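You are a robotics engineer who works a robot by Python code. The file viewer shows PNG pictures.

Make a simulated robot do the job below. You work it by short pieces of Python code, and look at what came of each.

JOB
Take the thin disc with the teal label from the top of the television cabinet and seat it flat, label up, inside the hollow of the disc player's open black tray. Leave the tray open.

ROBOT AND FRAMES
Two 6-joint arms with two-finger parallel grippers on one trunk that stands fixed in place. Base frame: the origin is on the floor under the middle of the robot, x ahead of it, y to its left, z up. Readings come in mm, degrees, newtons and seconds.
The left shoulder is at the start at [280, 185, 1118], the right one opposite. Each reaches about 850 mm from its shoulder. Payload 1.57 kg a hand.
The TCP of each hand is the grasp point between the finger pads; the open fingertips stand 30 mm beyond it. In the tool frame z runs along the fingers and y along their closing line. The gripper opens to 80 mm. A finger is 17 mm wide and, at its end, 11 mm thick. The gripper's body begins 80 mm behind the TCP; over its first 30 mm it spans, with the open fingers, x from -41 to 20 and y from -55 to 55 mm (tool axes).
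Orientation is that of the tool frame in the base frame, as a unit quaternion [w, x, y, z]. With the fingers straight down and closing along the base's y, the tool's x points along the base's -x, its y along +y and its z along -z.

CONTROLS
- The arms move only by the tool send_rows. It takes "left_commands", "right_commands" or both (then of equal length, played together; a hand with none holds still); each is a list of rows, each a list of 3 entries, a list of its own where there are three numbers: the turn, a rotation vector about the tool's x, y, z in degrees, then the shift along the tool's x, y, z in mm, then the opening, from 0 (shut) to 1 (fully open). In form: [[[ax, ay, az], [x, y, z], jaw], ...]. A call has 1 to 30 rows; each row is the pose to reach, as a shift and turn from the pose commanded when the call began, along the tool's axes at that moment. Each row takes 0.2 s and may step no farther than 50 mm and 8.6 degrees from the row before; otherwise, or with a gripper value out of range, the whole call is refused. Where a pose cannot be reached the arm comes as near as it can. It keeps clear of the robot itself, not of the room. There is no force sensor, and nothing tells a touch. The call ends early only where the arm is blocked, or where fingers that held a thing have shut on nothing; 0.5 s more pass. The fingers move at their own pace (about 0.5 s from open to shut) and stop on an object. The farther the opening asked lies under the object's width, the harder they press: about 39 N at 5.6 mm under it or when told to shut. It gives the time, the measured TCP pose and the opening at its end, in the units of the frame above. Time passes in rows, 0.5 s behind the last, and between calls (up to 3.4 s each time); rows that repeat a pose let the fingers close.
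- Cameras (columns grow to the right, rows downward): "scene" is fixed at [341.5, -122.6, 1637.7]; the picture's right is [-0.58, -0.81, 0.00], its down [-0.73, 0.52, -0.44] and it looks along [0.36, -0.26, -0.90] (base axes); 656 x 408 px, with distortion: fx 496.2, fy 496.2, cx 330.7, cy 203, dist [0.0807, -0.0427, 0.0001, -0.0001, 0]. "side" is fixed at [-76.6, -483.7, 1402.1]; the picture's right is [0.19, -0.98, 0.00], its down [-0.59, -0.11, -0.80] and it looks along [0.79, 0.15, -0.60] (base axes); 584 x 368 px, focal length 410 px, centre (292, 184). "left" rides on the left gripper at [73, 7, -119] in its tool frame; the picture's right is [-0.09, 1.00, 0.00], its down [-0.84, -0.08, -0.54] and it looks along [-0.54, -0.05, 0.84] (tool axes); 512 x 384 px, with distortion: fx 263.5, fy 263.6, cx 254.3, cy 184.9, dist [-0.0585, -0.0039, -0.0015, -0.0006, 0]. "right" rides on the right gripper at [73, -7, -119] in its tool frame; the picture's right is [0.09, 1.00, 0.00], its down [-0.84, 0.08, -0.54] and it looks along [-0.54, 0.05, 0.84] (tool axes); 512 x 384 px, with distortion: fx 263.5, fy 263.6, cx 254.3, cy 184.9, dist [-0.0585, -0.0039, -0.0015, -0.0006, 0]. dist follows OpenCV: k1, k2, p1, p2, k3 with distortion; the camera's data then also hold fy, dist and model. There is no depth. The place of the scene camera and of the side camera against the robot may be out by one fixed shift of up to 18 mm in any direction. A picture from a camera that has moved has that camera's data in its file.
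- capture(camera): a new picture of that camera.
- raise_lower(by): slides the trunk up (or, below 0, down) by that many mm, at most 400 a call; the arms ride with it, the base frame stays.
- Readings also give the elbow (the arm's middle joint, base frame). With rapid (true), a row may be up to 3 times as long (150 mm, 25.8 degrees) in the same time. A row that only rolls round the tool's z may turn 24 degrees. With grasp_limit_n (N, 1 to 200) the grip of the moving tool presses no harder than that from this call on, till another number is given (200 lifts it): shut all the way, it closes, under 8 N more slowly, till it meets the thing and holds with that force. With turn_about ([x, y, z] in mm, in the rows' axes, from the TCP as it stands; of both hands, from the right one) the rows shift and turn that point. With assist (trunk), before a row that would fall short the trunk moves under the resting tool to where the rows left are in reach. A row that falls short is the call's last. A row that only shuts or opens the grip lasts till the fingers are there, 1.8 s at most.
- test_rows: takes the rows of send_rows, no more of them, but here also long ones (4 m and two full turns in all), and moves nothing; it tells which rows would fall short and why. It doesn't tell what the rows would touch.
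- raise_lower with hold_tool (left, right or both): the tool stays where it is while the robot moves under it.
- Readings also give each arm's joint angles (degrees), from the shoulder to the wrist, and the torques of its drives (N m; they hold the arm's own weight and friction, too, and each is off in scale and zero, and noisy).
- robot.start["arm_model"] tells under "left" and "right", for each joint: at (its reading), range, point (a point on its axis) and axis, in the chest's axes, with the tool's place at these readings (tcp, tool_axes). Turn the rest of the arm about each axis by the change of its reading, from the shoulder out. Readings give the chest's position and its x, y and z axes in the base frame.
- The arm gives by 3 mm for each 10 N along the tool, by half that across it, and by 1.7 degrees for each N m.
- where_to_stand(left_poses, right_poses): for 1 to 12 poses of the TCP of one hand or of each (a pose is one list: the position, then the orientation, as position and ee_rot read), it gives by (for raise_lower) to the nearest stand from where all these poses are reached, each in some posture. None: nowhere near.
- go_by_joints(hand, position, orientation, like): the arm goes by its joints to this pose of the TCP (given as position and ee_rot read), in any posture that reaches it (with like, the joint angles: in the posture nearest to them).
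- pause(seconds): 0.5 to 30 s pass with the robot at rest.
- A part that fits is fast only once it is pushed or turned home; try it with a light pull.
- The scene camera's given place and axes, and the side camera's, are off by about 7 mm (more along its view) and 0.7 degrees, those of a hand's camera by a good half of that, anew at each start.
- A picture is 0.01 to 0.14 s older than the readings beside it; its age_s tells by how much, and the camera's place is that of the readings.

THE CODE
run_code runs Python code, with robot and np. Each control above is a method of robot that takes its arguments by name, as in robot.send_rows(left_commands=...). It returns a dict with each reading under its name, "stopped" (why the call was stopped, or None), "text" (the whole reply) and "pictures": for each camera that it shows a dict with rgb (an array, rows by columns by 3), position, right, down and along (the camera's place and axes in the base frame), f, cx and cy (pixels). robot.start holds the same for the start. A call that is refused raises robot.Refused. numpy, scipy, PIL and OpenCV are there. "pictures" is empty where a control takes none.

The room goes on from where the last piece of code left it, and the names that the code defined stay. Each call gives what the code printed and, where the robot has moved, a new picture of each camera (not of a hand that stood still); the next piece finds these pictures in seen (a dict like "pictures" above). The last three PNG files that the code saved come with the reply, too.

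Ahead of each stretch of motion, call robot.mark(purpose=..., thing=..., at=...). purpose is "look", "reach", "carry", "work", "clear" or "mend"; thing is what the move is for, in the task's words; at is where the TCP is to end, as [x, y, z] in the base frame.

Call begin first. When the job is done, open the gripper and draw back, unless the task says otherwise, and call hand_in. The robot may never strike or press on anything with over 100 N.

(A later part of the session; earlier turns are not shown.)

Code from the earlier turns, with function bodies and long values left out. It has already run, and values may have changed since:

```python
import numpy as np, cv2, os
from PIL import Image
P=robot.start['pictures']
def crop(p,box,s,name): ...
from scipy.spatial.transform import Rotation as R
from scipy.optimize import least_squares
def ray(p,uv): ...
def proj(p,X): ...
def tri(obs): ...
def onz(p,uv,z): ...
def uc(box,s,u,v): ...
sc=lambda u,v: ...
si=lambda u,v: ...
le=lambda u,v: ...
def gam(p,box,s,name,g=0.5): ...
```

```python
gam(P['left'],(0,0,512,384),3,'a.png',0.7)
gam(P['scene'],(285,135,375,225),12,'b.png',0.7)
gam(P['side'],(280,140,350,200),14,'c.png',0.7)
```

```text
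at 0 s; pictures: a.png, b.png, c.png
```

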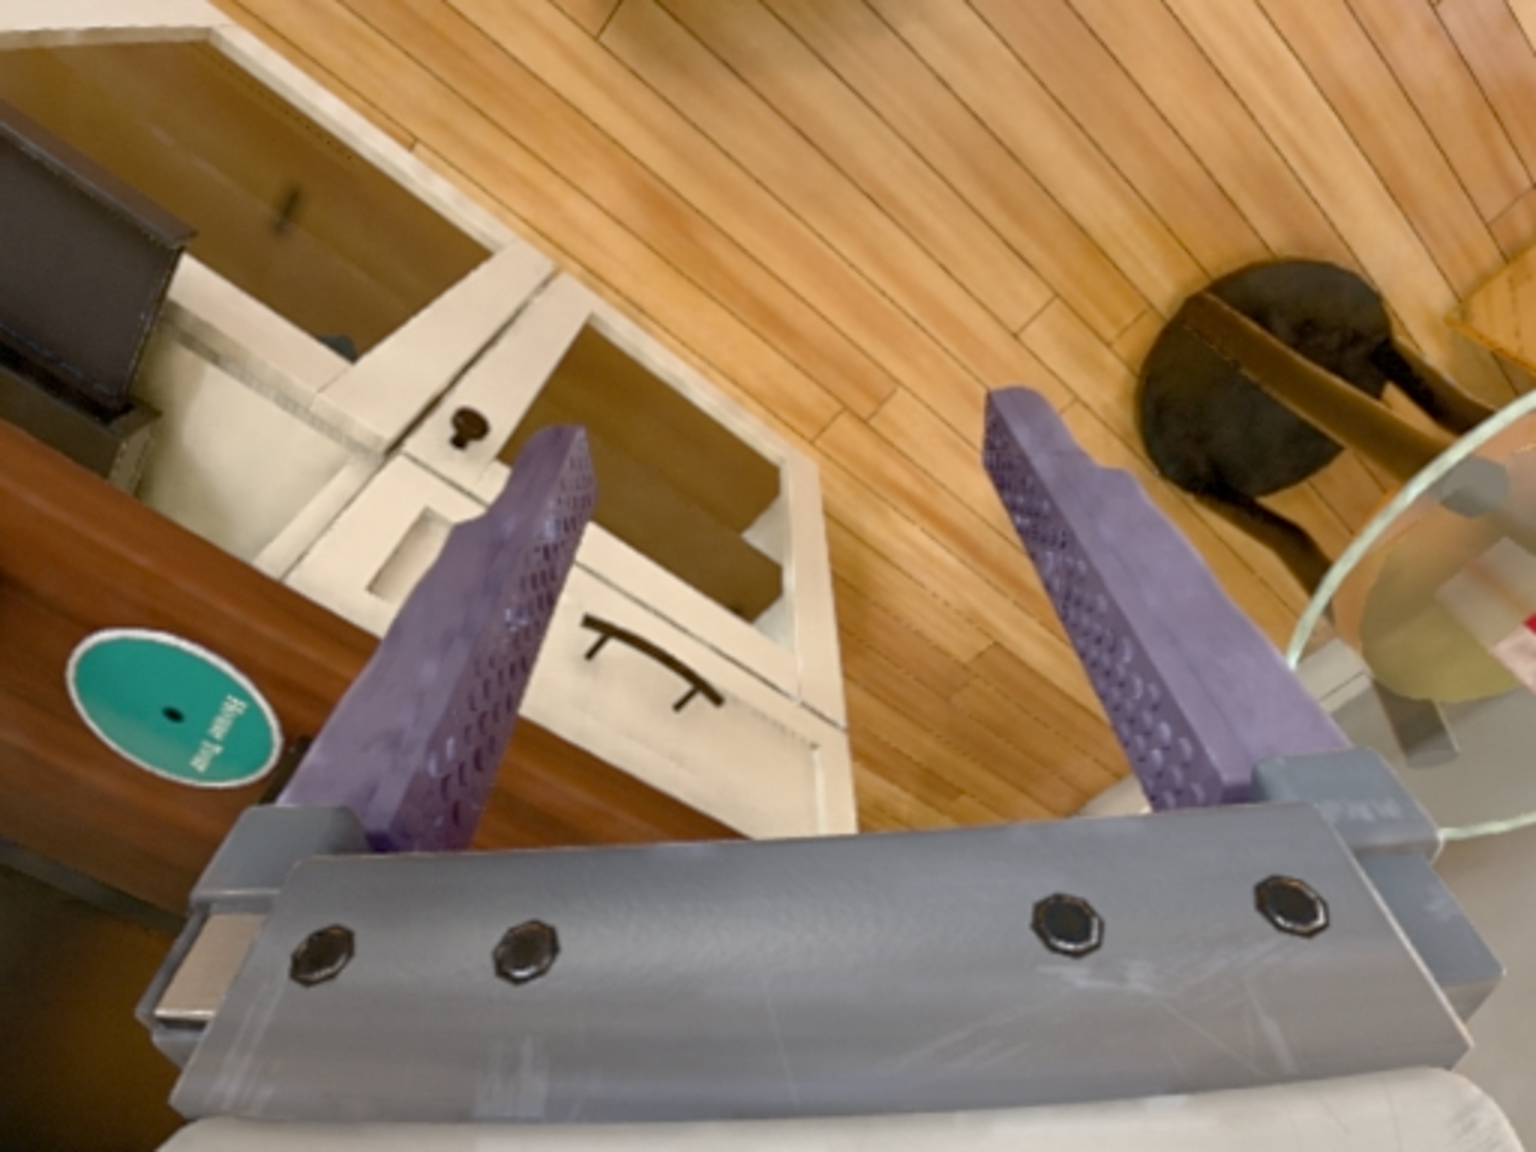

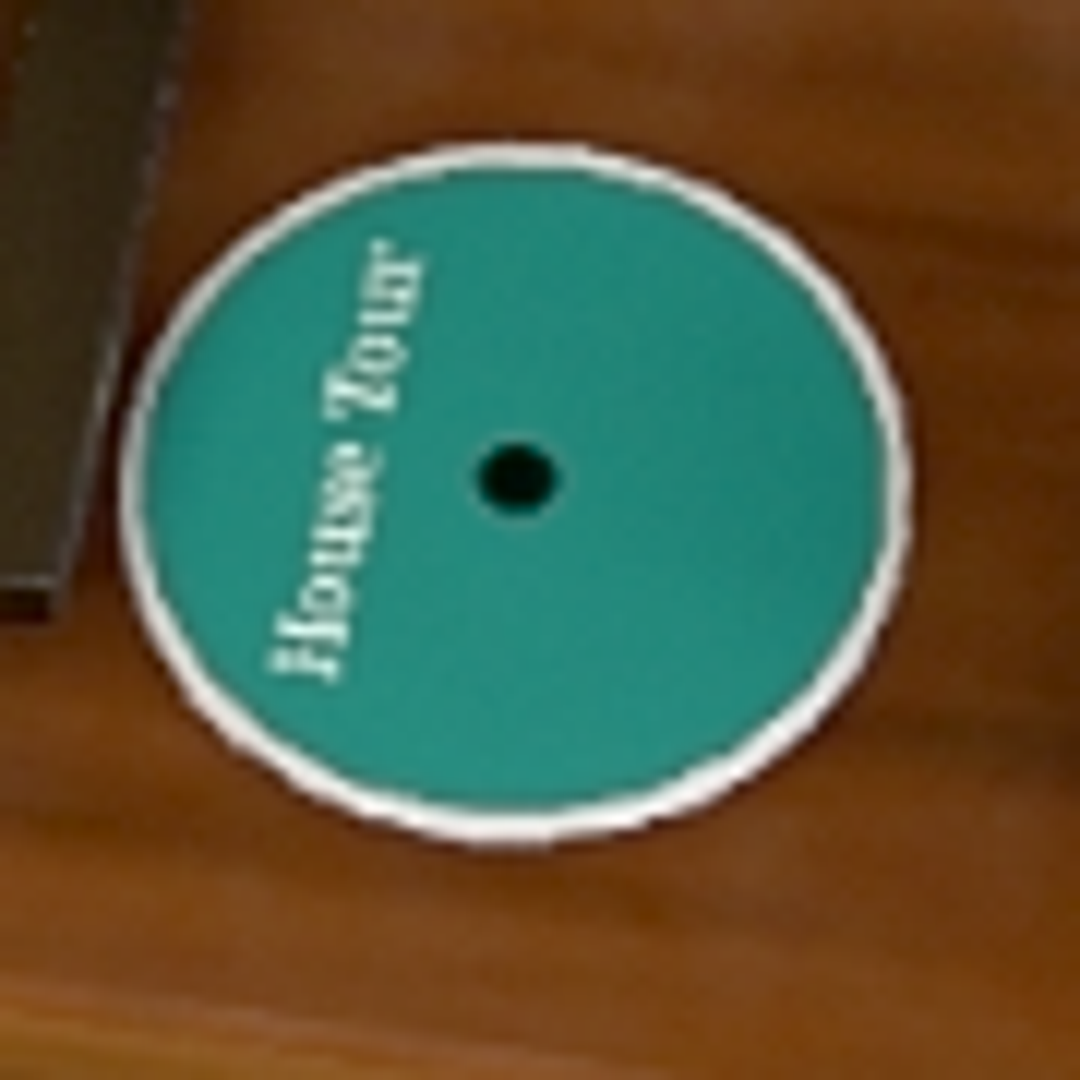

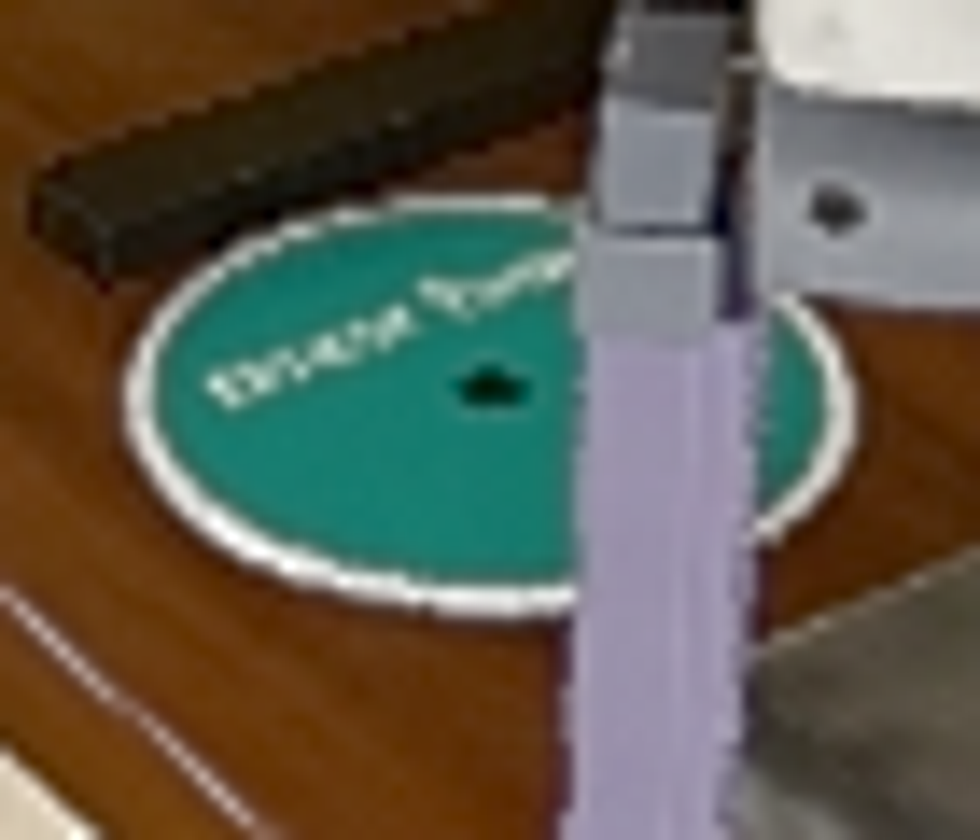

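```python
def qR(q): return R.from_quat([q[1],q[2],q[3],q[0]])
def Rq(r):
    q=r.as_quat(); return [q[3],q[0],q[1],q[2]]
views={}
for k in P: views[k+'0']=(k,P[k])
def corr(p,c):
    M=np.stack([p['right'],p['down'],p['along']],1)
    M2=M@R.from_rotvec(np.radians(c[3:])).as_matrix()
    q=dict(p);q['position']=p['position']+M@c[:3];q['right'],q['down'],q['along']=M2.T
    return q
f3=lambda u,v:uc((0,0),3,u,v)
OBS={
'disc0':{'scene0':uc((285,135),12,517,479),'side0':uc((280,140),14,491,387),'left0':f3(173,714)},
'knob':{'scene0':f3(912,818),'side0':f3(820,778),'left0':f3(470,423),'right0':f3(958,570)},
'post1':{'scene0':f3(555,662),'side0':f3(703,509),'left0':f3(677,709)},
'post2':{'scene0':f3(672,680),'side0':f3(744,551),'left0':f3(588,658)},
'h1':{'scene0':f3(508,695),'side0':f3(668,508),'left0':f3(721,702)},
'h2':{'scene0':f3(693,722),'side0':f3(731,574),'left0':f3(584,620)},
'y1':{'scene0':f3(233,309),'side0':f3(719,256)},
'y2':{'scene0':f3(559,318),'side0':f3(845,317)},
'y3':{'scene0':f3(181,486),'side0':f3(616,290)},
'y4':{'scene0':f3(532,489),'side0':f3(740,357)},
'cab':{'scene0':f3(130,545),'side0':f3(579,310)},
'fpL':{'scene0':uc((385,230),10,120,648),'side0':uc((295,255),10,84,392),'right0':uc((200,75),10,963,680)},
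'fpR':{'scene0':uc((385,230),10,860,765),'side0':uc((295,255),10,512,905),'right0':uc((200,75),10,525,108)},
'foot':{'scene0':f3(850,548),'side0':f3(853,463)},
'tipA':{'side0':f3(977,674),'right0':f3(553,380)},
'tipB':{'side0':f3(1187,701),'right0':f3(992,419)},
'fl1':{'left0':f3(1058,296),'right0':f3(1250,457)},
'fl2':{'left0':f3(1017,335),'right0':f3(1206,482)},
}
KNOWN={'tipA':([341,-499.9+45,1034],[2,1,1]),'tipB':([341,-499.9-45,1034],[2,1,1])}
cams=['scene','side','left','right']
sig={'scene':[10,10,12,.5,.5,.5],'side':[10,10,12,.5,.5,.5],'left':[2.3,2.3,3,.25,.25,.25],'right':[2.3,2.3,3,.25,.25,.25]}
def bundle(OBS,extra=None,verbose=True,skip=()):
    names=[n for n in OBS if n not in skip]
    X0=[tri([(views[v][1],np.array(uv)) for v,uv in OBS[n].items()])[0] for n in names]
    def un(x):
        return {c:x[6*i:6*i+6] for i,c in enumerate(cams)},{n:x[24+3*i:27+3*i] for i,n in enumerate(names)}
    def res(x):
        C,X=un(x); r=[C[c]/sig[c] for c in cams]
        V={v:corr(p,C[c]) for v,(c,p) in views.items()}
        for n in names:
            for v,uv in OBS[n].items(): r.append((proj(V[v],X[n])-uv)/0.5)
            if n in KNOWN: r.append((X[n]-KNOWN[n][0])/KNOWN[n][1])
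        if extra: r.append(np.array(extra(X,V)))
        return np.concatenate(r)
    s=least_squares(res,np.concatenate([np.zeros(24)]+X0),loss='soft_l1',f_scale=1.5,x_scale='jac')
    C,X=un(s.x); sd=np.sqrt(np.diag(np.linalg.inv(s.jac.T@s.jac)));Cs,Xs=un(sd)
    V={v:corr(p,C[c]) for v,(c,p) in views.items()}
    if verbose:
        for c in cams: print(c,C[c].round(2),Cs[c].round(2))
        for n in names: print(n,X[n].round(1),Xs[n].round(1),{v:(proj(V[v],X[n])-uv).round(1).tolist() for v,uv in OBS[n].items()})
    return C,X,V
def extra(X,V):
    return [(X['y1'][2]-X['y4'][2])/.5,(X['y2'][2]-X['y4'][2])/.5,(X['y3'][2]-X['y4'][2])/.5,(X['fpL'][2]-X['fpR'][2])/.5,(X['disc0'][2]-2-X['cab'][2])/2,(X['post1'][2]-X['post2'][2])/.5,(X['h1'][2]-X['h2'][2])/.5]
print(tri([(P['left'],np.array(f3(1058,296))),(P['right'],np.array(f3(1250,457)))]))
print(tri([(P['left'],np.array(f3(1017,335))),(P['right'],np.array(f3(1206,482)))]))
C,X,V=bundle(OBS,extra)
```

```text
(array([785.4, 398. , -48.2]), [[0.2, -0.7], [-0.3, 0.6]])
(array([843. , 339.7, -51.9]), [[0.2, -0.7], [-0.3, 0.6]])
scene [-38.18 -40.42 173.76  -0.2   -0.81   0.6 ] [ 9.6   7.74 14.51  0.46  0.56  0.45]
side [ 43.88  -3.63 181.07  -2.23  -1.08   1.33] [ 5.57  4.76 14.44  0.58  0.49  0.47]
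left [ 1.6000e-01  4.6000e-01  1.8218e+02 -1.9200e+00 -2.9000e-01  2.0000e-01] [ 2.3   2.27 13.49  0.74  0.34  0.27]
right [  0.77 -38.74 270.81  -4.76   0.85  -1.47] [2.36 2.54 4.58 0.83 0.53 0.97]
disc0 [ 814.7 -392.6  729.1] [ 9.4  3.8 12.1] {'scene0': [0.3, 0.1], 'side0': [-0.1, 4.1], 'left0': [0.2, 1.1]}
knob [ 775.1 -291.9  452.5] [10.3  3.8 13.9] {'scene0': [0.3, 0.1], 'side0': [1.5, 0.1], 'left0': [0.6, -0.8], 'right0': [0.2, 7.5]}
post1 [ 957.1 -142.2  601.7] [12.   3.9 12.2] {'scene0': [-0.4, 0.2], 'side0': [0.3, -0.4], 'left0': [-0.3, -0.4]}
post2 [ 900.7 -197.8  601.7] [11.1  3.6 12.2] {'scene0': [-0.3, 0.1], 'side0': [0.2, -0.2], 'left0': [-0.2, -0.2]}
h1 [ 955.1 -107.3  599.9] [12.1  4.  12.1] {'scene0': [0.1, -0.1], 'side0': [0.2, -0.2], 'left0': [0.3, -0.2]}
h2 [ 868.  -193.9  599.8] [10.8  3.5 12. ] {'scene0': [-0.3, 0.0], 'side0': [-0.1, 0.2], 'left0': [-0.4, 0.1]}
y1 [1201.4 -101.2  747.6] [14.6  5.2 12. ] {'scene0': [0.1, 0.2], 'side0': [0.0, -2.1]}
y2 [1079.6 -259.4  747.7] [12.3  4.6 11.9] {'scene0': [0.1, 0.0], 'side0': [-0.1, -0.4]}
y3 [1101.1  -25.8  747.7] [13.7  5.  11.9] {'scene0': [0.0, -0.1], 'side0': [-0.1, 0.0]}
y4 [ 981.5 -187.   747.7] [11.5  4.  11.9] {'scene0': [-0.3, -0.0], 'side0': [0.4, 2.2]}
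cab [1099.5   17.3  725.3] [14.2  5.4 12.3] {'scene0': [0.2, -0.1], 'side0': [-0.4, -0.4]}
fpL [ 602.3 -399.9  553.3] [ 9.2  3.4 13. ] {'scene0': [0.3, -0.0], 'side0': [0.1, 1.8], 'right0': [0.3, 9.0]}
fpR [ 504.1 -497.7  553.4] [ 8.8  4.5 13. ] {'scene0': [-0.5, 0.1], 'side0': [-1.4, -0.3], 'right0': [-8.4, -0.5]}
foot [ 837.8 -315.6  752.1] [ 9.8  3.5 10. ] {'scene0': [0.2, -0.6], 'side0': [-0.9, 0.4]}
tipA [ 338.7 -471.8 1035.9] [1.9 2.7 1.8] {'side0': [0.5, 0.4], 'right0': [-0.4, -0.1]}
tipB [ 341.1 -532.9 1034.1] [1.7 3.2 1. ] {'side0': [-0.2, -1.2], 'right0': [0.3, 0.4]}
fl1 [ 925.9  371.1 -167.2] [22.3 20.9 46.4] {'left0': [-0.1, 0.7], 'right0': [0.3, -0.7]}
fl2 [ 975.9  309.4 -154.2] [23.1 18.5 44.4] {'left0': [-0.1, 0.4], 'right0': [0.2, -0.4]}
at 0 s; pictures: none, as the robot has not moved
```

```python
OBS['tipA']['right0'],OBS['tipB']['right0']=f3(992,419),f3(553,380)
KNOWN['fl1']=([0,0,0],[1e4,1e4,3]);KNOWN['fl2']=([0,0,0],[1e4,1e4,3])
C,X,V=bundle(OBS,extra)
# disc outline
def teal_contour(p):
    a=p['rgb'].astype(float); m=((a[...,1]-a[...,0]>35)&(a[...,1]>70)).astype(np.uint8)
    return m
def rim_pts(p,cen,r0=50,r1=70,n=72,nrm=None):
    out=[]
    a=p['rgb'].astype(np.float32)[...,2]
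    for t in np.linspace(0,2*np.pi,n,endpoint=False):
        rs=np.linspace(r0,r1,101)
        uv=proj(p,cen+rs[:,None]*np.array([np.cos(t),np.sin(t),0]))
        val=cv2.remap(a,uv[:,:1].astype(np.float32),uv[:,1:].astype(np.float32),cv2.INTER_LINEAR)[:,0]
        i=val.argmax(); 
        th=(val[i]+val[-1])/2
        j=i+np.argmax(val[i:]<th)
        out.append((np.degrees(t),rs[i],rs[j]))
    return np.array(out)
for v in ['scene0','side0','left0']:
    o=rim_pts(V[v],X['disc0'],n=24);print(v,o[:,2].round(1))
```

```text
scene [ -1.29 -14.45 -10.97   0.23   0.49   0.23] [5.58 5.79 4.86 0.34 0.32 0.23]
side [ 7.04 -5.88  0.19  0.16 -0.38  0.13] [2.8  2.64 4.34 0.22 0.23 0.24]
left [-2.36  1.23  0.46 -0.06 -0.21 -0.15] [2.83 2.05 2.55 0.21 0.22 0.2 ]
right [-1.73  3.97 -0.99 -0.43  0.19 -0.05] [1.   1.59 1.82 0.23 0.18 0.22]
disc0 [ 710.2 -387.2  869.2] [3.4 2.  3. ] {'scene0': [0.1, -0.2], 'side0': [-0.2, 0.4], 'left0': [0.1, 0.0]}
knob [ 666.3 -289.6  589.1] [3.4 2.4 3.8] {'scene0': [0.1, 0.0], 'side0': [0.2, 0.1], 'left0': [0.0, 0.3], 'right0': [0.3, -0.2]}
post1 [ 854.  -134.8  734.2] [4.7 3.  3.8] {'scene0': [-0.3, 0.2], 'side0': [0.1, 0.2], 'left0': [-0.3, 0.1]}
post2 [ 797.1 -191.7  734.1] [4.2 2.7 3.8] {'scene0': [-0.1, -0.0], 'side0': [0.0, -0.1], 'left0': [-0.1, -0.2]}
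h1 [852.  -99.3 731.8] [4.7 3.1 3.8] {'scene0': [0.1, -0.1], 'side0': [-0.0, 0.3], 'left0': [0.2, 0.1]}
h2 [ 764.1 -187.9  731.7] [4.  2.7 3.8] {'scene0': [-0.0, -0.2], 'side0': [-0.3, -0.1], 'left0': [-0.2, -0.2]}
y1 [1096.   -90.8  889.1] [6.8 3.8 3.9] {'scene0': [-0.0, 0.2], 'side0': [0.3, -0.4]}
y2 [ 976.4 -250.7  889.1] [5.5 3.  3.9] {'scene0': [0.1, -0.0], 'side0': [-0.2, -0.2]}
y3 [994.2 -14.5 889.1] [6.2 3.8 3.9] {'scene0': [0.0, 0.0], 'side0': [0.0, -0.1]}
y4 [ 876.1 -177.   889.2] [5.  2.9 3.9] {'scene0': [-0.2, -0.0], 'side0': [0.2, 0.5]}
cab [992.6  28.3 865.7] [6.1 4.1 3.7] {'scene0': [0.1, -0.0], 'side0': [-0.2, -0.4]}
fpL [ 492.9 -399.6  684.8] [2.7 1.7 3.7] {'scene0': [-0.0, -0.5], 'side0': [0.0, 0.2], 'right0': [0.3, -0.1]}
fpR [ 389.  -501.3  684.8] [2.4 1.5 3.7] {'scene0': [0.1, 0.6], 'side0': [-0.1, -0.1], 'right0': [-0.3, 0.3]}
foot [ 738.1 -309.4  880. ] [3.9 2.2 3.4] {'scene0': [-0.0, 0.1], 'side0': [0.1, -0.0]}
tipA [ 339.4 -453.7 1033.9] [1.5 1.  0.9] {'side0': [0.4, 0.0], 'right0': [0.0, 0.0]}
tipB [ 339.6 -545.1 1033.6] [1.5 0.9 1. ] {'side0': [-0.3, -0.2], 'right0': [-0.1, -0.0]}
fl1 [7.757e+02 3.727e+02 2.000e-01] [5.3 5.6 2.9] {'left0': [0.1, -0.1], 'right0': [-0.1, 0.1]}
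fl2 [ 8.303e+02  3.153e+02 -3.000e-01] [5.4 5.4 2.9] {'left0': [-0.1, -0.1], 'right0': [0.1, 0.1]}
scene0 [59.8 59.8 59.8 60.  60.6 60.6 61.2 61.2 61.2 61.8 61.  61.2 60.8 60.2
 59.6 59.6 58.8 59.  59.2 59.2 59.4 60.  59.8 59.2]
side0 [62.  61.2 60.6 61.4 61.  60.4 59.6 60.8 60.6 61.6 62.2 61.  60.4 61.8
 70.  66.6 60.2 60.4 60.8 60.  60.6 70.  61.2 51.2]
left0 [60.2 60.2 60.6 60.4 60.4 60.6 61.  61.2 61.8 62.  62.4 61.4 61.2 60.8
 60.  60.  60.  60.2 60.6 61.  61.2 61.2 61.2 61.2]
at 0 s; pictures: none, as the robot has not moved
```

```python
ZT=866.5
e=onz(V['side0'],np.array([f3(625,352),f3(700,421),f3(830,541),f3(930,633),f3(1000,697)]),ZT);print(e.round(1))
e2=onz(V['scene0'],np.array([f3(130,545),uc((285,135),12,0,983),uc((285,135),12,600,1070),uc((385,230),10,950,160)]),ZT);print(e2.round(1))
for ee in (e,e2):
    d=ee[0]-ee[-1];print(np.degrees(np.arctan2(d[1],d[0])))
ang=np.radians(45)
U=np.array([np.cos(ang),np.sin(ang),0]);N=np.array([-np.sin(ang),np.cos(ang),0]);Z=np.array([0,0,1.])
def cab(X): X=np.array(X);return np.stack([X@U,X@N,X@Z],-1)
def W(u,n,z): return u*U+n*N+z*Z
print(cab(e).round(1),cab(e2).round(1))
for n in X: print(n,cab(X[n]).round(1))
def ortho(p,z,u0,u1,n0,n1,s,name=None,g=0.6,grid=20):
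    us=np.arange(u1,u0,-1/s);ns=np.arange(n0,n1,1/s)
    uu,nn=np.meshgrid(us,ns)
    Xw=uu[...,None]*U+nn[...,None]*N+z*Z
    uv=proj(p,Xw.reshape(-1,3)).reshape(*uu.shape,2).astype(np.float32)
    im=cv2.remap(p['rgb'],uv[...,0],uv[...,1],cv2.INTER_CUBIC)
    im=(255*(im/255.)**g).astype(np.uint8)
    for u in range(int(np.ceil(u0/grid)*grid),int(u1),grid):
        for n in range(int(np.ceil(n0/grid)*grid),int(n1),grid):
            cv2.circle(im,(int(round((u1-u)*s)),int(round((n-n0)*s))),1,(0,255,255),-1)
        cv2.putText(im,str(u),(int((u1-u)*s)-12,12),0,.35,(255,255,0))
    for n in range(int(np.ceil(n0/grid)*grid),int(n1),grid): cv2.putText(im,str(n),(0,int((n-n0)*s)+4),0,.35,(255,255,0))
    if name: Image.fromarray(im).save(name)
    return im
ortho(V['scene0'],ZT,-100,400,-1000,-600,2.5,'a.png')
ortho(V['side0'],680,-110,100,-800,-600,5,'b.png')
ortho(V['right0'],680,-110,100,-800,-600,5,'c.png')
print('TV corner',cab(tri([(V['scene0'],np.array(f3(555,289))),(V['side0'],np.array(f3(846,283)))])[0]))
print('bar corner',cab(tri([(V['scene0'],np.array(f3(1166,499))),(V['side0'],np.array(f3(1060,534)))])[0]))
print(cab([280,185,1118]),cab([280,-185,1118]),cab(robot.start['left_position']),cab(robot.start['right_position']))
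```

```text
[[ 910.6  -52.   866.5]
 [ 800.6 -161.   866.5]
 [ 649.6 -310.2  866.5]
 [ 558.8 -400.2  866.5]
 [ 505.1 -453.8  866.5]]
[[ 991.9   28.3  866.5]
 [ 686.8 -277.4  866.5]
 [ 624.7 -340.   866.5]
 [ 449.1 -515.1  866.5]]
44.740509786889476
45.033892586597304
[[ 607.1 -680.6  866.5]
 [ 452.3 -679.9  866.5]
 [ 240.  -678.7  866.5]
 [ 112.2 -678.2  866.5]
 [  36.3 -678.1  866.5]] [[ 721.4 -681.3  866.5]
 [ 289.5 -681.8  866.5]
 [ 201.3 -682.1  866.5]
 [ -46.6 -681.8  866.5]]
disc0 [ 228.4 -776.   869.2]
knob [ 266.4 -675.9  589.1]
post1 [ 508.6 -699.2  734.2]
post2 [ 428.1 -699.2  734.1]
h1 [ 532.3 -672.7  731.8]
h2 [ 407.4 -673.2  731.7]
y1 [ 710.8 -839.2  889.1]
y2 [ 513.1 -867.7  889.1]
y3 [ 692.7 -713.2  889.1]
y4 [ 494.3 -744.6  889.2]
cab [ 721.9 -681.8  865.7]
fpL [  66.  -631.1  684.8]
fpR [ -79.4 -629.5  684.8]
foot [ 303.2 -740.7  880. ]
tipA [ -80.8 -560.8 1033.9]
tipB [-145.3 -625.6 1033.6]
fl1 [ 8.120e+02 -2.849e+02  2.000e-01]
fl2 [ 8.101e+02 -3.641e+02 -3.000e-01]
TV corner [ 503.74287092 -862.95311576  927.2       ]
bar corner [ 122.4708945  -797.75787053  893.3       ]
[ 328.80465325  -67.17514421 1118.        ] [  67.17514421 -328.80465325 1118.        ] [ 337.64348802 -378.37283861 1059.4       ] [-107.83378413 -599.1315757  1064.        ]
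at 0 s; pictures: a.png, b.png, c.png
```

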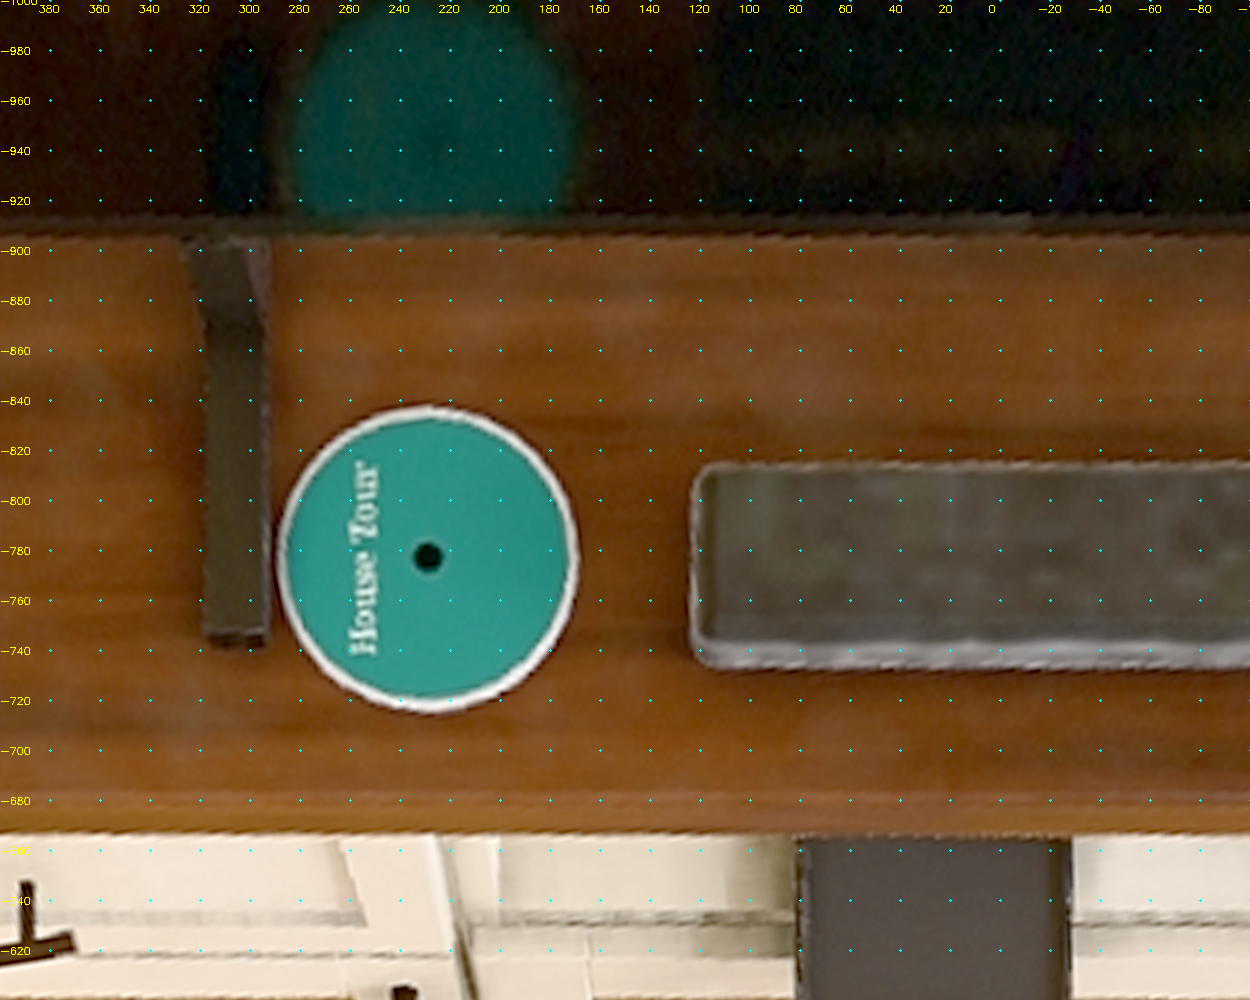

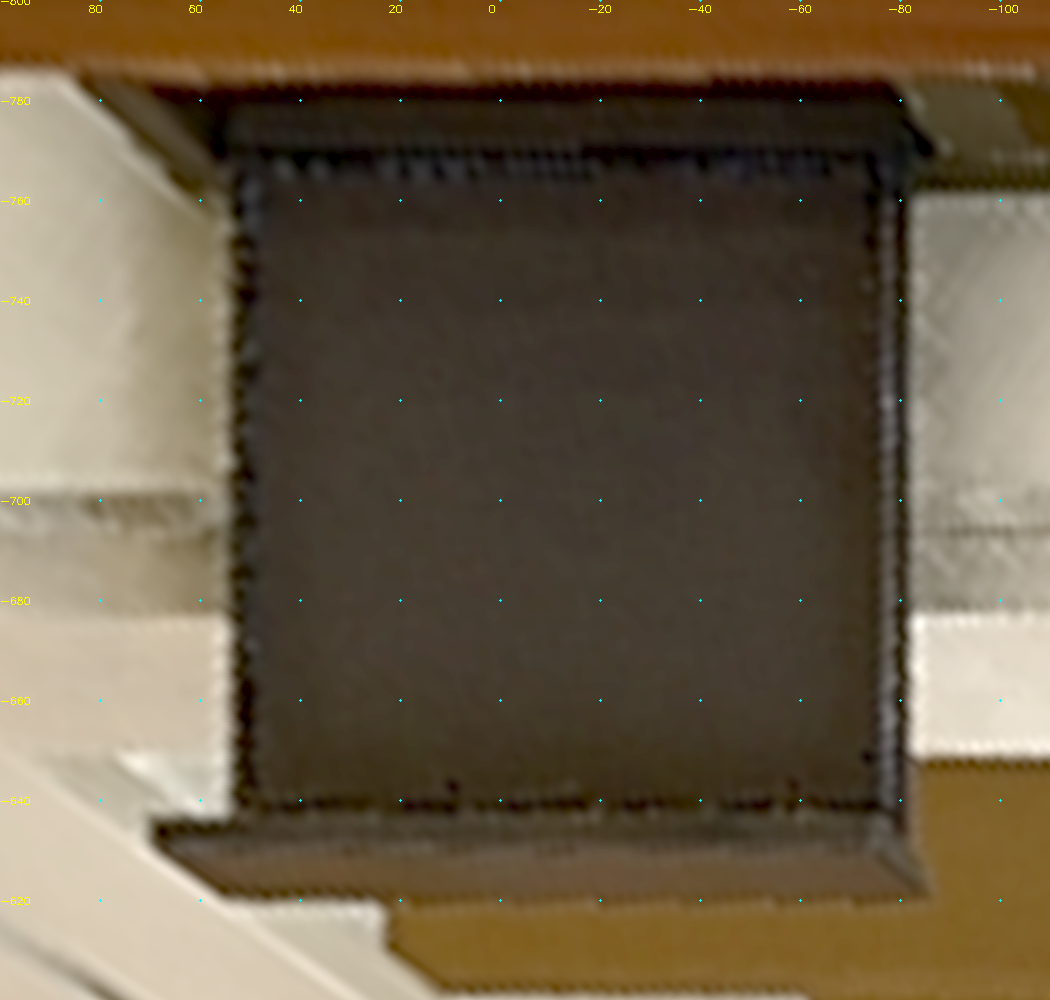

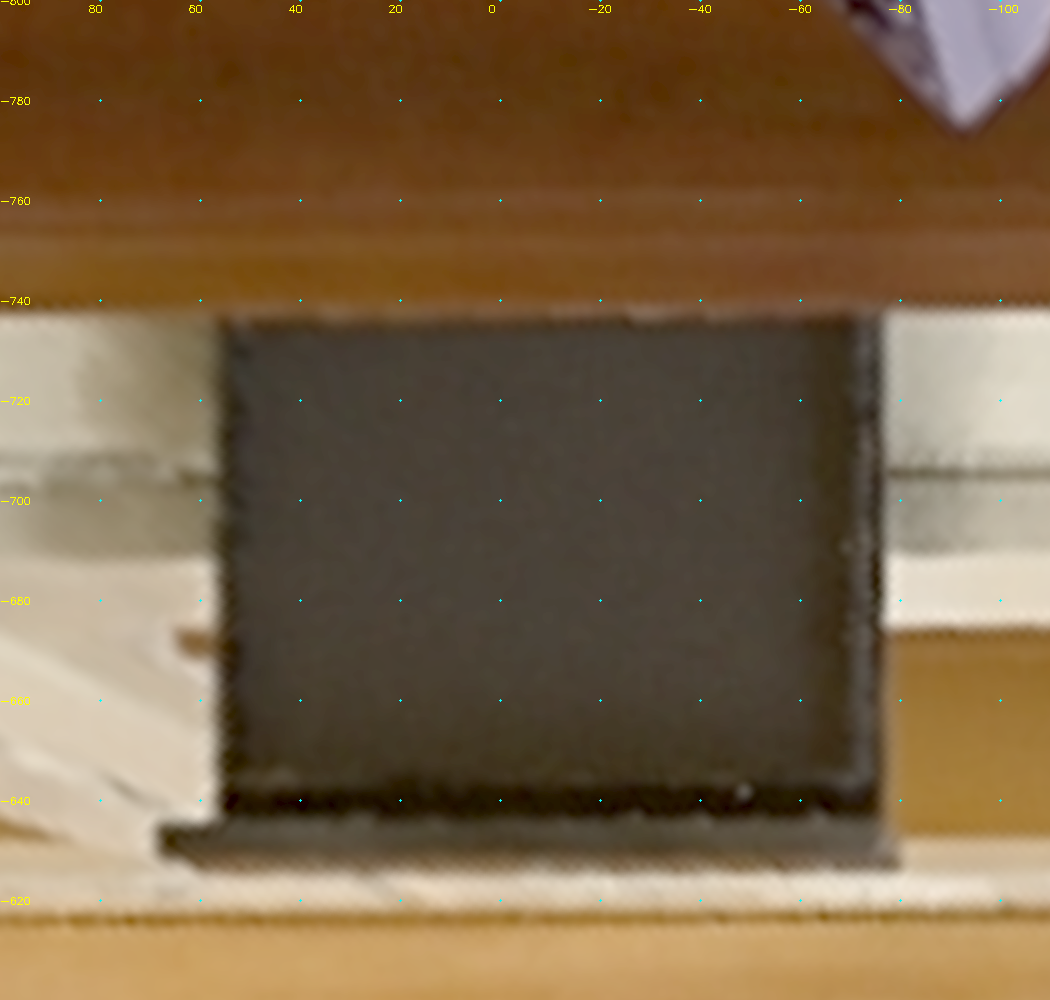

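```python
AM=robot.start['arm_model'];CH=np.array(robot.start['chest position'])
def fk(q,hand='left',dz=0,pts=False):
    m=AM[hand];Rm=np.eye(3);t=np.zeros(3);out=[]
    for i in range(7):
        p=np.array(m['point'][i]);out.append(Rm@p+t+CH+[0,0,dz])
        r=R.from_rotvec(np.array(m['axis'][i])*np.radians(q[i]-m['at'][i])).as_matrix()
        t=Rm@(p-r@p)+t;Rm=Rm@r
    pos=Rm@np.array(m['tcp'])+t+CH+[0,0,dz];rot=R.from_matrix(Rm@np.array(m['tool_axes']).T)
    return (pos,rot,out) if pts else (pos,rot)
def ik(pos,rot,q0,hand='left',dz=0):
    idx=[0,1,3,4,5,6]
    def f(x):
        q=np.zeros(7);q[idx]=x;p,r=fk(q,hand,dz)
        return np.concatenate([p-pos,200*(r*rot.inv()).as_rotvec()])
    s=least_squares(f,np.array(q0,float)[idx]);q=np.zeros(7);q[idx]=s.x
    return q,np.linalg.norm(s.fun)
def hd(h): h=np.radians(h);return -N*np.cos(h)-U*np.sin(h)
def ori(h,ph):
    d=hd(h);ph=np.radians(ph)
    z=d*np.cos(ph)-Z*np.sin(ph);y=-(Z*np.cos(ph)+d*np.sin(ph))
    return R.from_matrix(np.stack([np.cross(y,z),y,z],1))
def tcp_for(pt,rot,loc): return pt-rot.apply(loc)
CT=np.array([0,9.7,28.7])
poses={
'preA':(W(230,-715,965),ori(5,35),0),
'A':(tcp_for(W(228,-768,869),ori(5,35),CT),ori(5,35),0),
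'B':(tcp_for(W(224,-695,869),ori(5,35),CT),ori(5,35),0),
'C':(W(224,-703,868)-hd(10)*75,ori(10,0),0),
'C2':(W(224,-590,875)-hd(20)*75,ori(20,0),0),
'D':(W(-10,-702,700)-hd(45)*75,ori(45,12),-170),
'E':(W(-10,-702,720)-hd(45)*75,ori(45,40),-170)}
q=[-53,60,0,80,0,-25,90]
for k,(p,r,dz) in poses.items():
    q,e=ik(p,r,q,dz=dz);print(k,p.round(),q.round(1),round(e,2),'wrist',fk(q,dz=dz,pts=True)[2][5].round())
    print('   ',robot.where_to_stand(left_poses=[list(p)+Rq(r)])['text'])
print(robot.where_to_stand(left_poses=[list(p)+Rq(r) for p,r,_ in poses.values()])['text'])
```

```text
preA [ 668. -343.  965.] [-55.1  48.7   0.   95.   12.9 -19.   80.7] 0.0 wrist [ 550. -202. 1094.]
    by: 0.0
A [ 693. -368.  893.] [-54.4  62.3   0.   82.   10.9 -19.6  82.3] 0.0 wrist [ 574. -227. 1022.]
    by: -100.0
B [ 638. -319.  893.] [-56.5  54.9   0.  102.3  10.  -32.4  85.3] 0.0 wrist [ 520. -178. 1022.]
    by: 0.0
C [ 612. -277.  868.] [-53.8  76.3   0.  107.4  -1.2 -93.7  89.9] 0.0 wrist [483. -93. 868.]
    by: 0.0
C2 [ 544. -191.  875.] [ -45.5   77.3    0.   127.   -21.2 -112.8   81.4] 0.0 wrist [449.  13. 875.]
    by: 0.0
D [ 489. -428.  700.] [-62.   72.2   0.   90.2 -31.1 -62.7  99.2] 0.0 wrist [ 489. -208.  747.]
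    by: -200.0
E [ 489. -428.  720.] [-64.6  58.5   0.   88.3 -55.4 -23.5 126.1] 0.0 wrist [ 489. -256.  865.]
    by: -200.0
by: -100.0
at 0 s; pictures: scene, side
```

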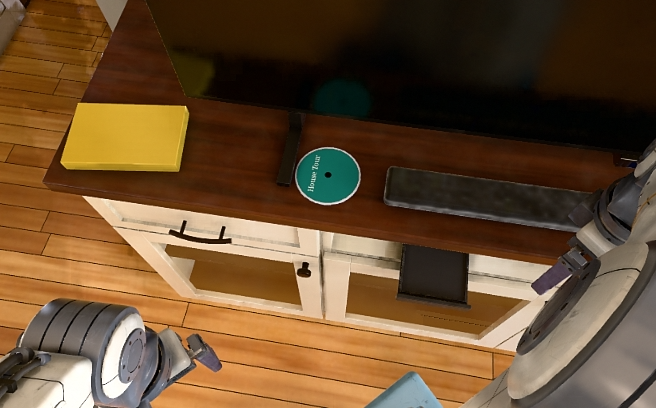

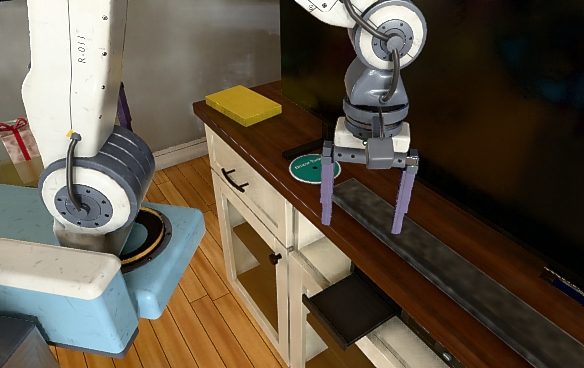

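```python
from scipy.spatial.transform import Slerp
cmd={'left':(np.array(robot.start['left_position']),qR(robot.start['left_ee_rot'])),'right':(np.array(robot.start['right_position']),qR(robot.start['right_ee_rot']))}
def torows(path,hand='left'):
    p0,r0=cmd[hand]
    return [[np.degrees((r0.inv()*r).as_rotvec()).tolist(),r0.inv().apply(p-p0).tolist(),float(j)] for p,r,j in path]
for h in (0,5,8,12):
  for ph in (28,32,35,40):
    r=ori(h,ph);p=tcp_for(W(228,-768,869),r,CT)
    q,e=ik(p,r,[-53,60,0,80,0,-25,90])
    print(h,ph,q.round(),robot.where_to_stand(left_poses=[list(p)+Rq(r)])['text'])
qs=np.array(AM['left']['at'])
r=ori(8,32);pre=W(235,-715,965)
qa,_=ik(pre,r,[-53,60,0,80,0,-25,90]);print(qa)
path=[fk(qs+(qa-qs)*t)+(1-t,) for t in np.linspace(0,1,13)[1:]]
for p,rr,j in path: print(cab(p).round(),end=' ')
path+=[(tcp_for(W(228,-768,869),r,CT),r,0),(tcp_for(W(224,-695,869),r,CT),r,0),(W(228,-600,880),ori(8,0),.5),(W(224,-703,868)-hd(8)*75,ori(8,0),.5)]
print(robot.test_rows(left_commands=torows(path))['text'])
```

```text
0 28 [-57.  64.   0.  85.  20. -32.  79.] by: -100.0
0 32 [-57.  63.   0.  83.  23. -25.  75.] by: -100.0
0 35 [-56.  63.   0.  81.  28. -21.  71.] by: -100.0
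0 40 [-56.  62.   0.  78.  43. -13.  55.] by: -100.0
5 28 [-55.  64.   0.  86.   8. -32.  86.] by: 0.0
5 32 [-55.  63.   0.  84.   9. -25.  84.] by: -100.0
5 35 [-54.  62.   0.  82.  11. -20.  82.] by: -100.0
5 40 [-54.  62.   0.  78.  18. -11.  75.] by: -100.0
8 28 [-53.  64.   0.  86.   0. -32.  90.] by: 0.0
8 32 [-53.  63.   0.  84.   1. -25.  90.] by: -100.0
8 35 [-53.  62.   0.  82.   1. -19.  90.] by: -100.0
8 40 [-53.  62.   0.  78.   1. -10.  89.] by: -100.0
12 28 [-51.  64.   0.  86.  -9. -32.  95.] by: 0.0
12 32 [-52.  63.   0.  84. -11. -25.  97.] by: -100.0
12 35 [-52.  62.   0.  82. -13. -20.  99.] by: -100.0
12 40 [-52.  62.   0.  78. -22. -11. 108.] by: -100.0
[-53.3244128   49.05096845   0.          96.98593702   0.67786975
 -24.02652984  89.55487657]
[ 333. -415. 1049.] [ 328. -450. 1039.] [ 322. -484. 1030.] [ 315. -517. 1021.] [ 307. -549. 1013.] [ 298. -579. 1005.] [ 289. -607.  998.] [ 279. -633.  991.] [ 268. -657.  984.] [ 258. -679.  977.] [ 246. -698.  971.] [ 235. -715.  965.] every row is in reach
at 0 s; pictures: scene, side
```

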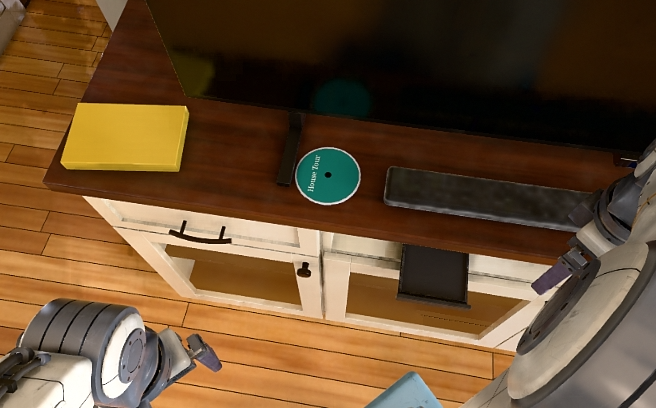

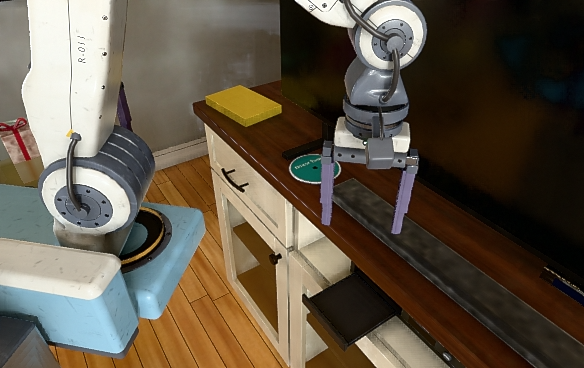

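```python
LOG=[]
def show(o,hand='left'):
    p=np.array(o[hand+'_position']);r=qR(o[hand+'_ee_rot'])
    print('t',o['t'],'stopped',o['stopped'],'| tcp',cab(p).round(1),'err',cab(p-cmd[hand][0]).round(1),'rot err',np.degrees((cmd[hand][1].inv()*r).as_rotvec()).round(2),'w',o[hand+'_gripper_width'])
    print(' q',o[hand+'_joint angles'],'tau',o[hand+'_joint torques'],'chest',o['chest position'])
def send(path,hand='left',**kw):
    global last
    o=robot.send_rows(**{hand+'_commands':torows(path,hand)},**kw)
    cmd[hand]=(np.array(path[-1][0]),path[-1][1]);last=o;LOG.append(o);show(o,hand)
    if o['stopped']: print(o['text'])
    return o
rD=ori(8,32);pre=W(233,-725,935)
qa,_=ik(pre,rD,[-53,60,0,80,0,-25,90])
ts=np.linspace(0,1,15)[1:];ts=0.65*ts+0.35*(3*ts**2-2*ts**3)
path=[fk(qs+(qa-qs)*t)+(max(0,1-t*1.1),) for t in ts];path[-1]=(pre,rD,0)
def steps(path,hand='left'):
    pp=[cmd[hand]+(0,)]+path
    return max(np.linalg.norm(a[0]-b[0]) for a,b in zip(pp,pp[1:])),max(np.degrees((a[1].inv()*b[1]).magnitude()) for a,b in zip(pp,pp[1:]))
print(steps(path));t=robot.test_rows(left_commands=torows(path))['text'];print(t)
if 'every row' in t:
    robot.mark(purpose='reach',thing='thin disc with the teal label',at=pre.tolist())
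    o=send(path)
```

```text
(np.float64(35.03605688361289), np.float64(5.827829945139696))
every row is in reach
t 3.4 stopped None | tcp [ 232.5 -725.2  932.9] err [-0.5 -0.2 -2.1] rot err [ 0.06  0.33 -0.14] w 0.1
 q [-53.3, 54.3, 0.0, 93.1, 0.0, -25.5, 90.2] tau [-0.58, -16.81, 0.35, -5.04, 0.11, -0.89, 0.17] chest [280.1, -0.3, 1117.3]
at 3 s; pictures: scene, left, side
```

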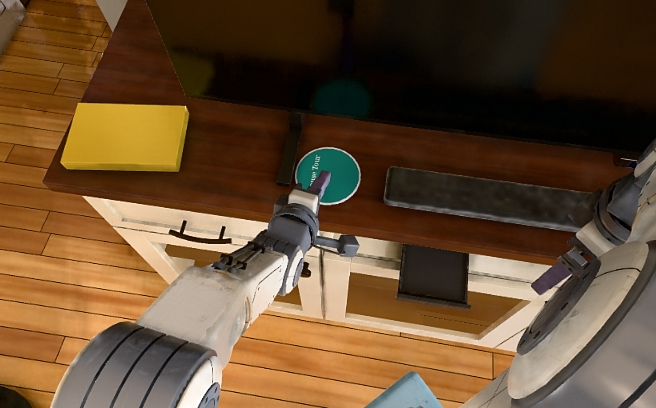

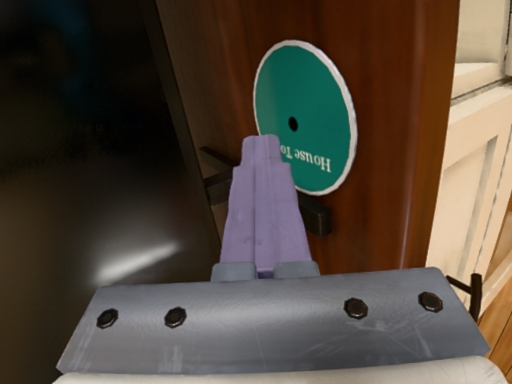

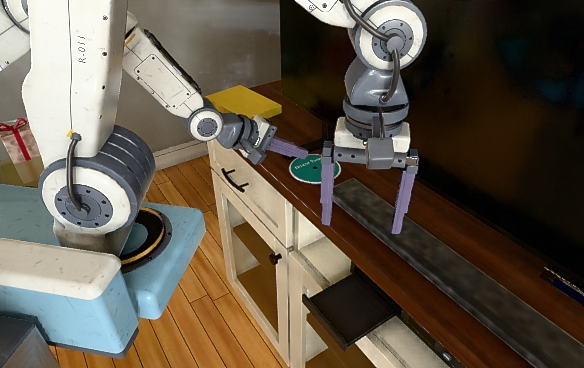

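```python
for k in seen: views[k+'1']=(k,seen[k])
gam(seen['left'],(220,25,380,245),6,'a.png',0.7)
gam(seen['scene'],(280,140,380,270),9,'b.png',0.7)
gam(seen['side'],(230,105,350,195),10,'c.png',0.7)
print(seen.keys(),seen['left']['position'])
```

```text
dict_keys(['scene', 'right', 'left', 'side']) [ 554.5 -308.7  992.4]
at 3 s; pictures: a.png, b.png, c.png
```

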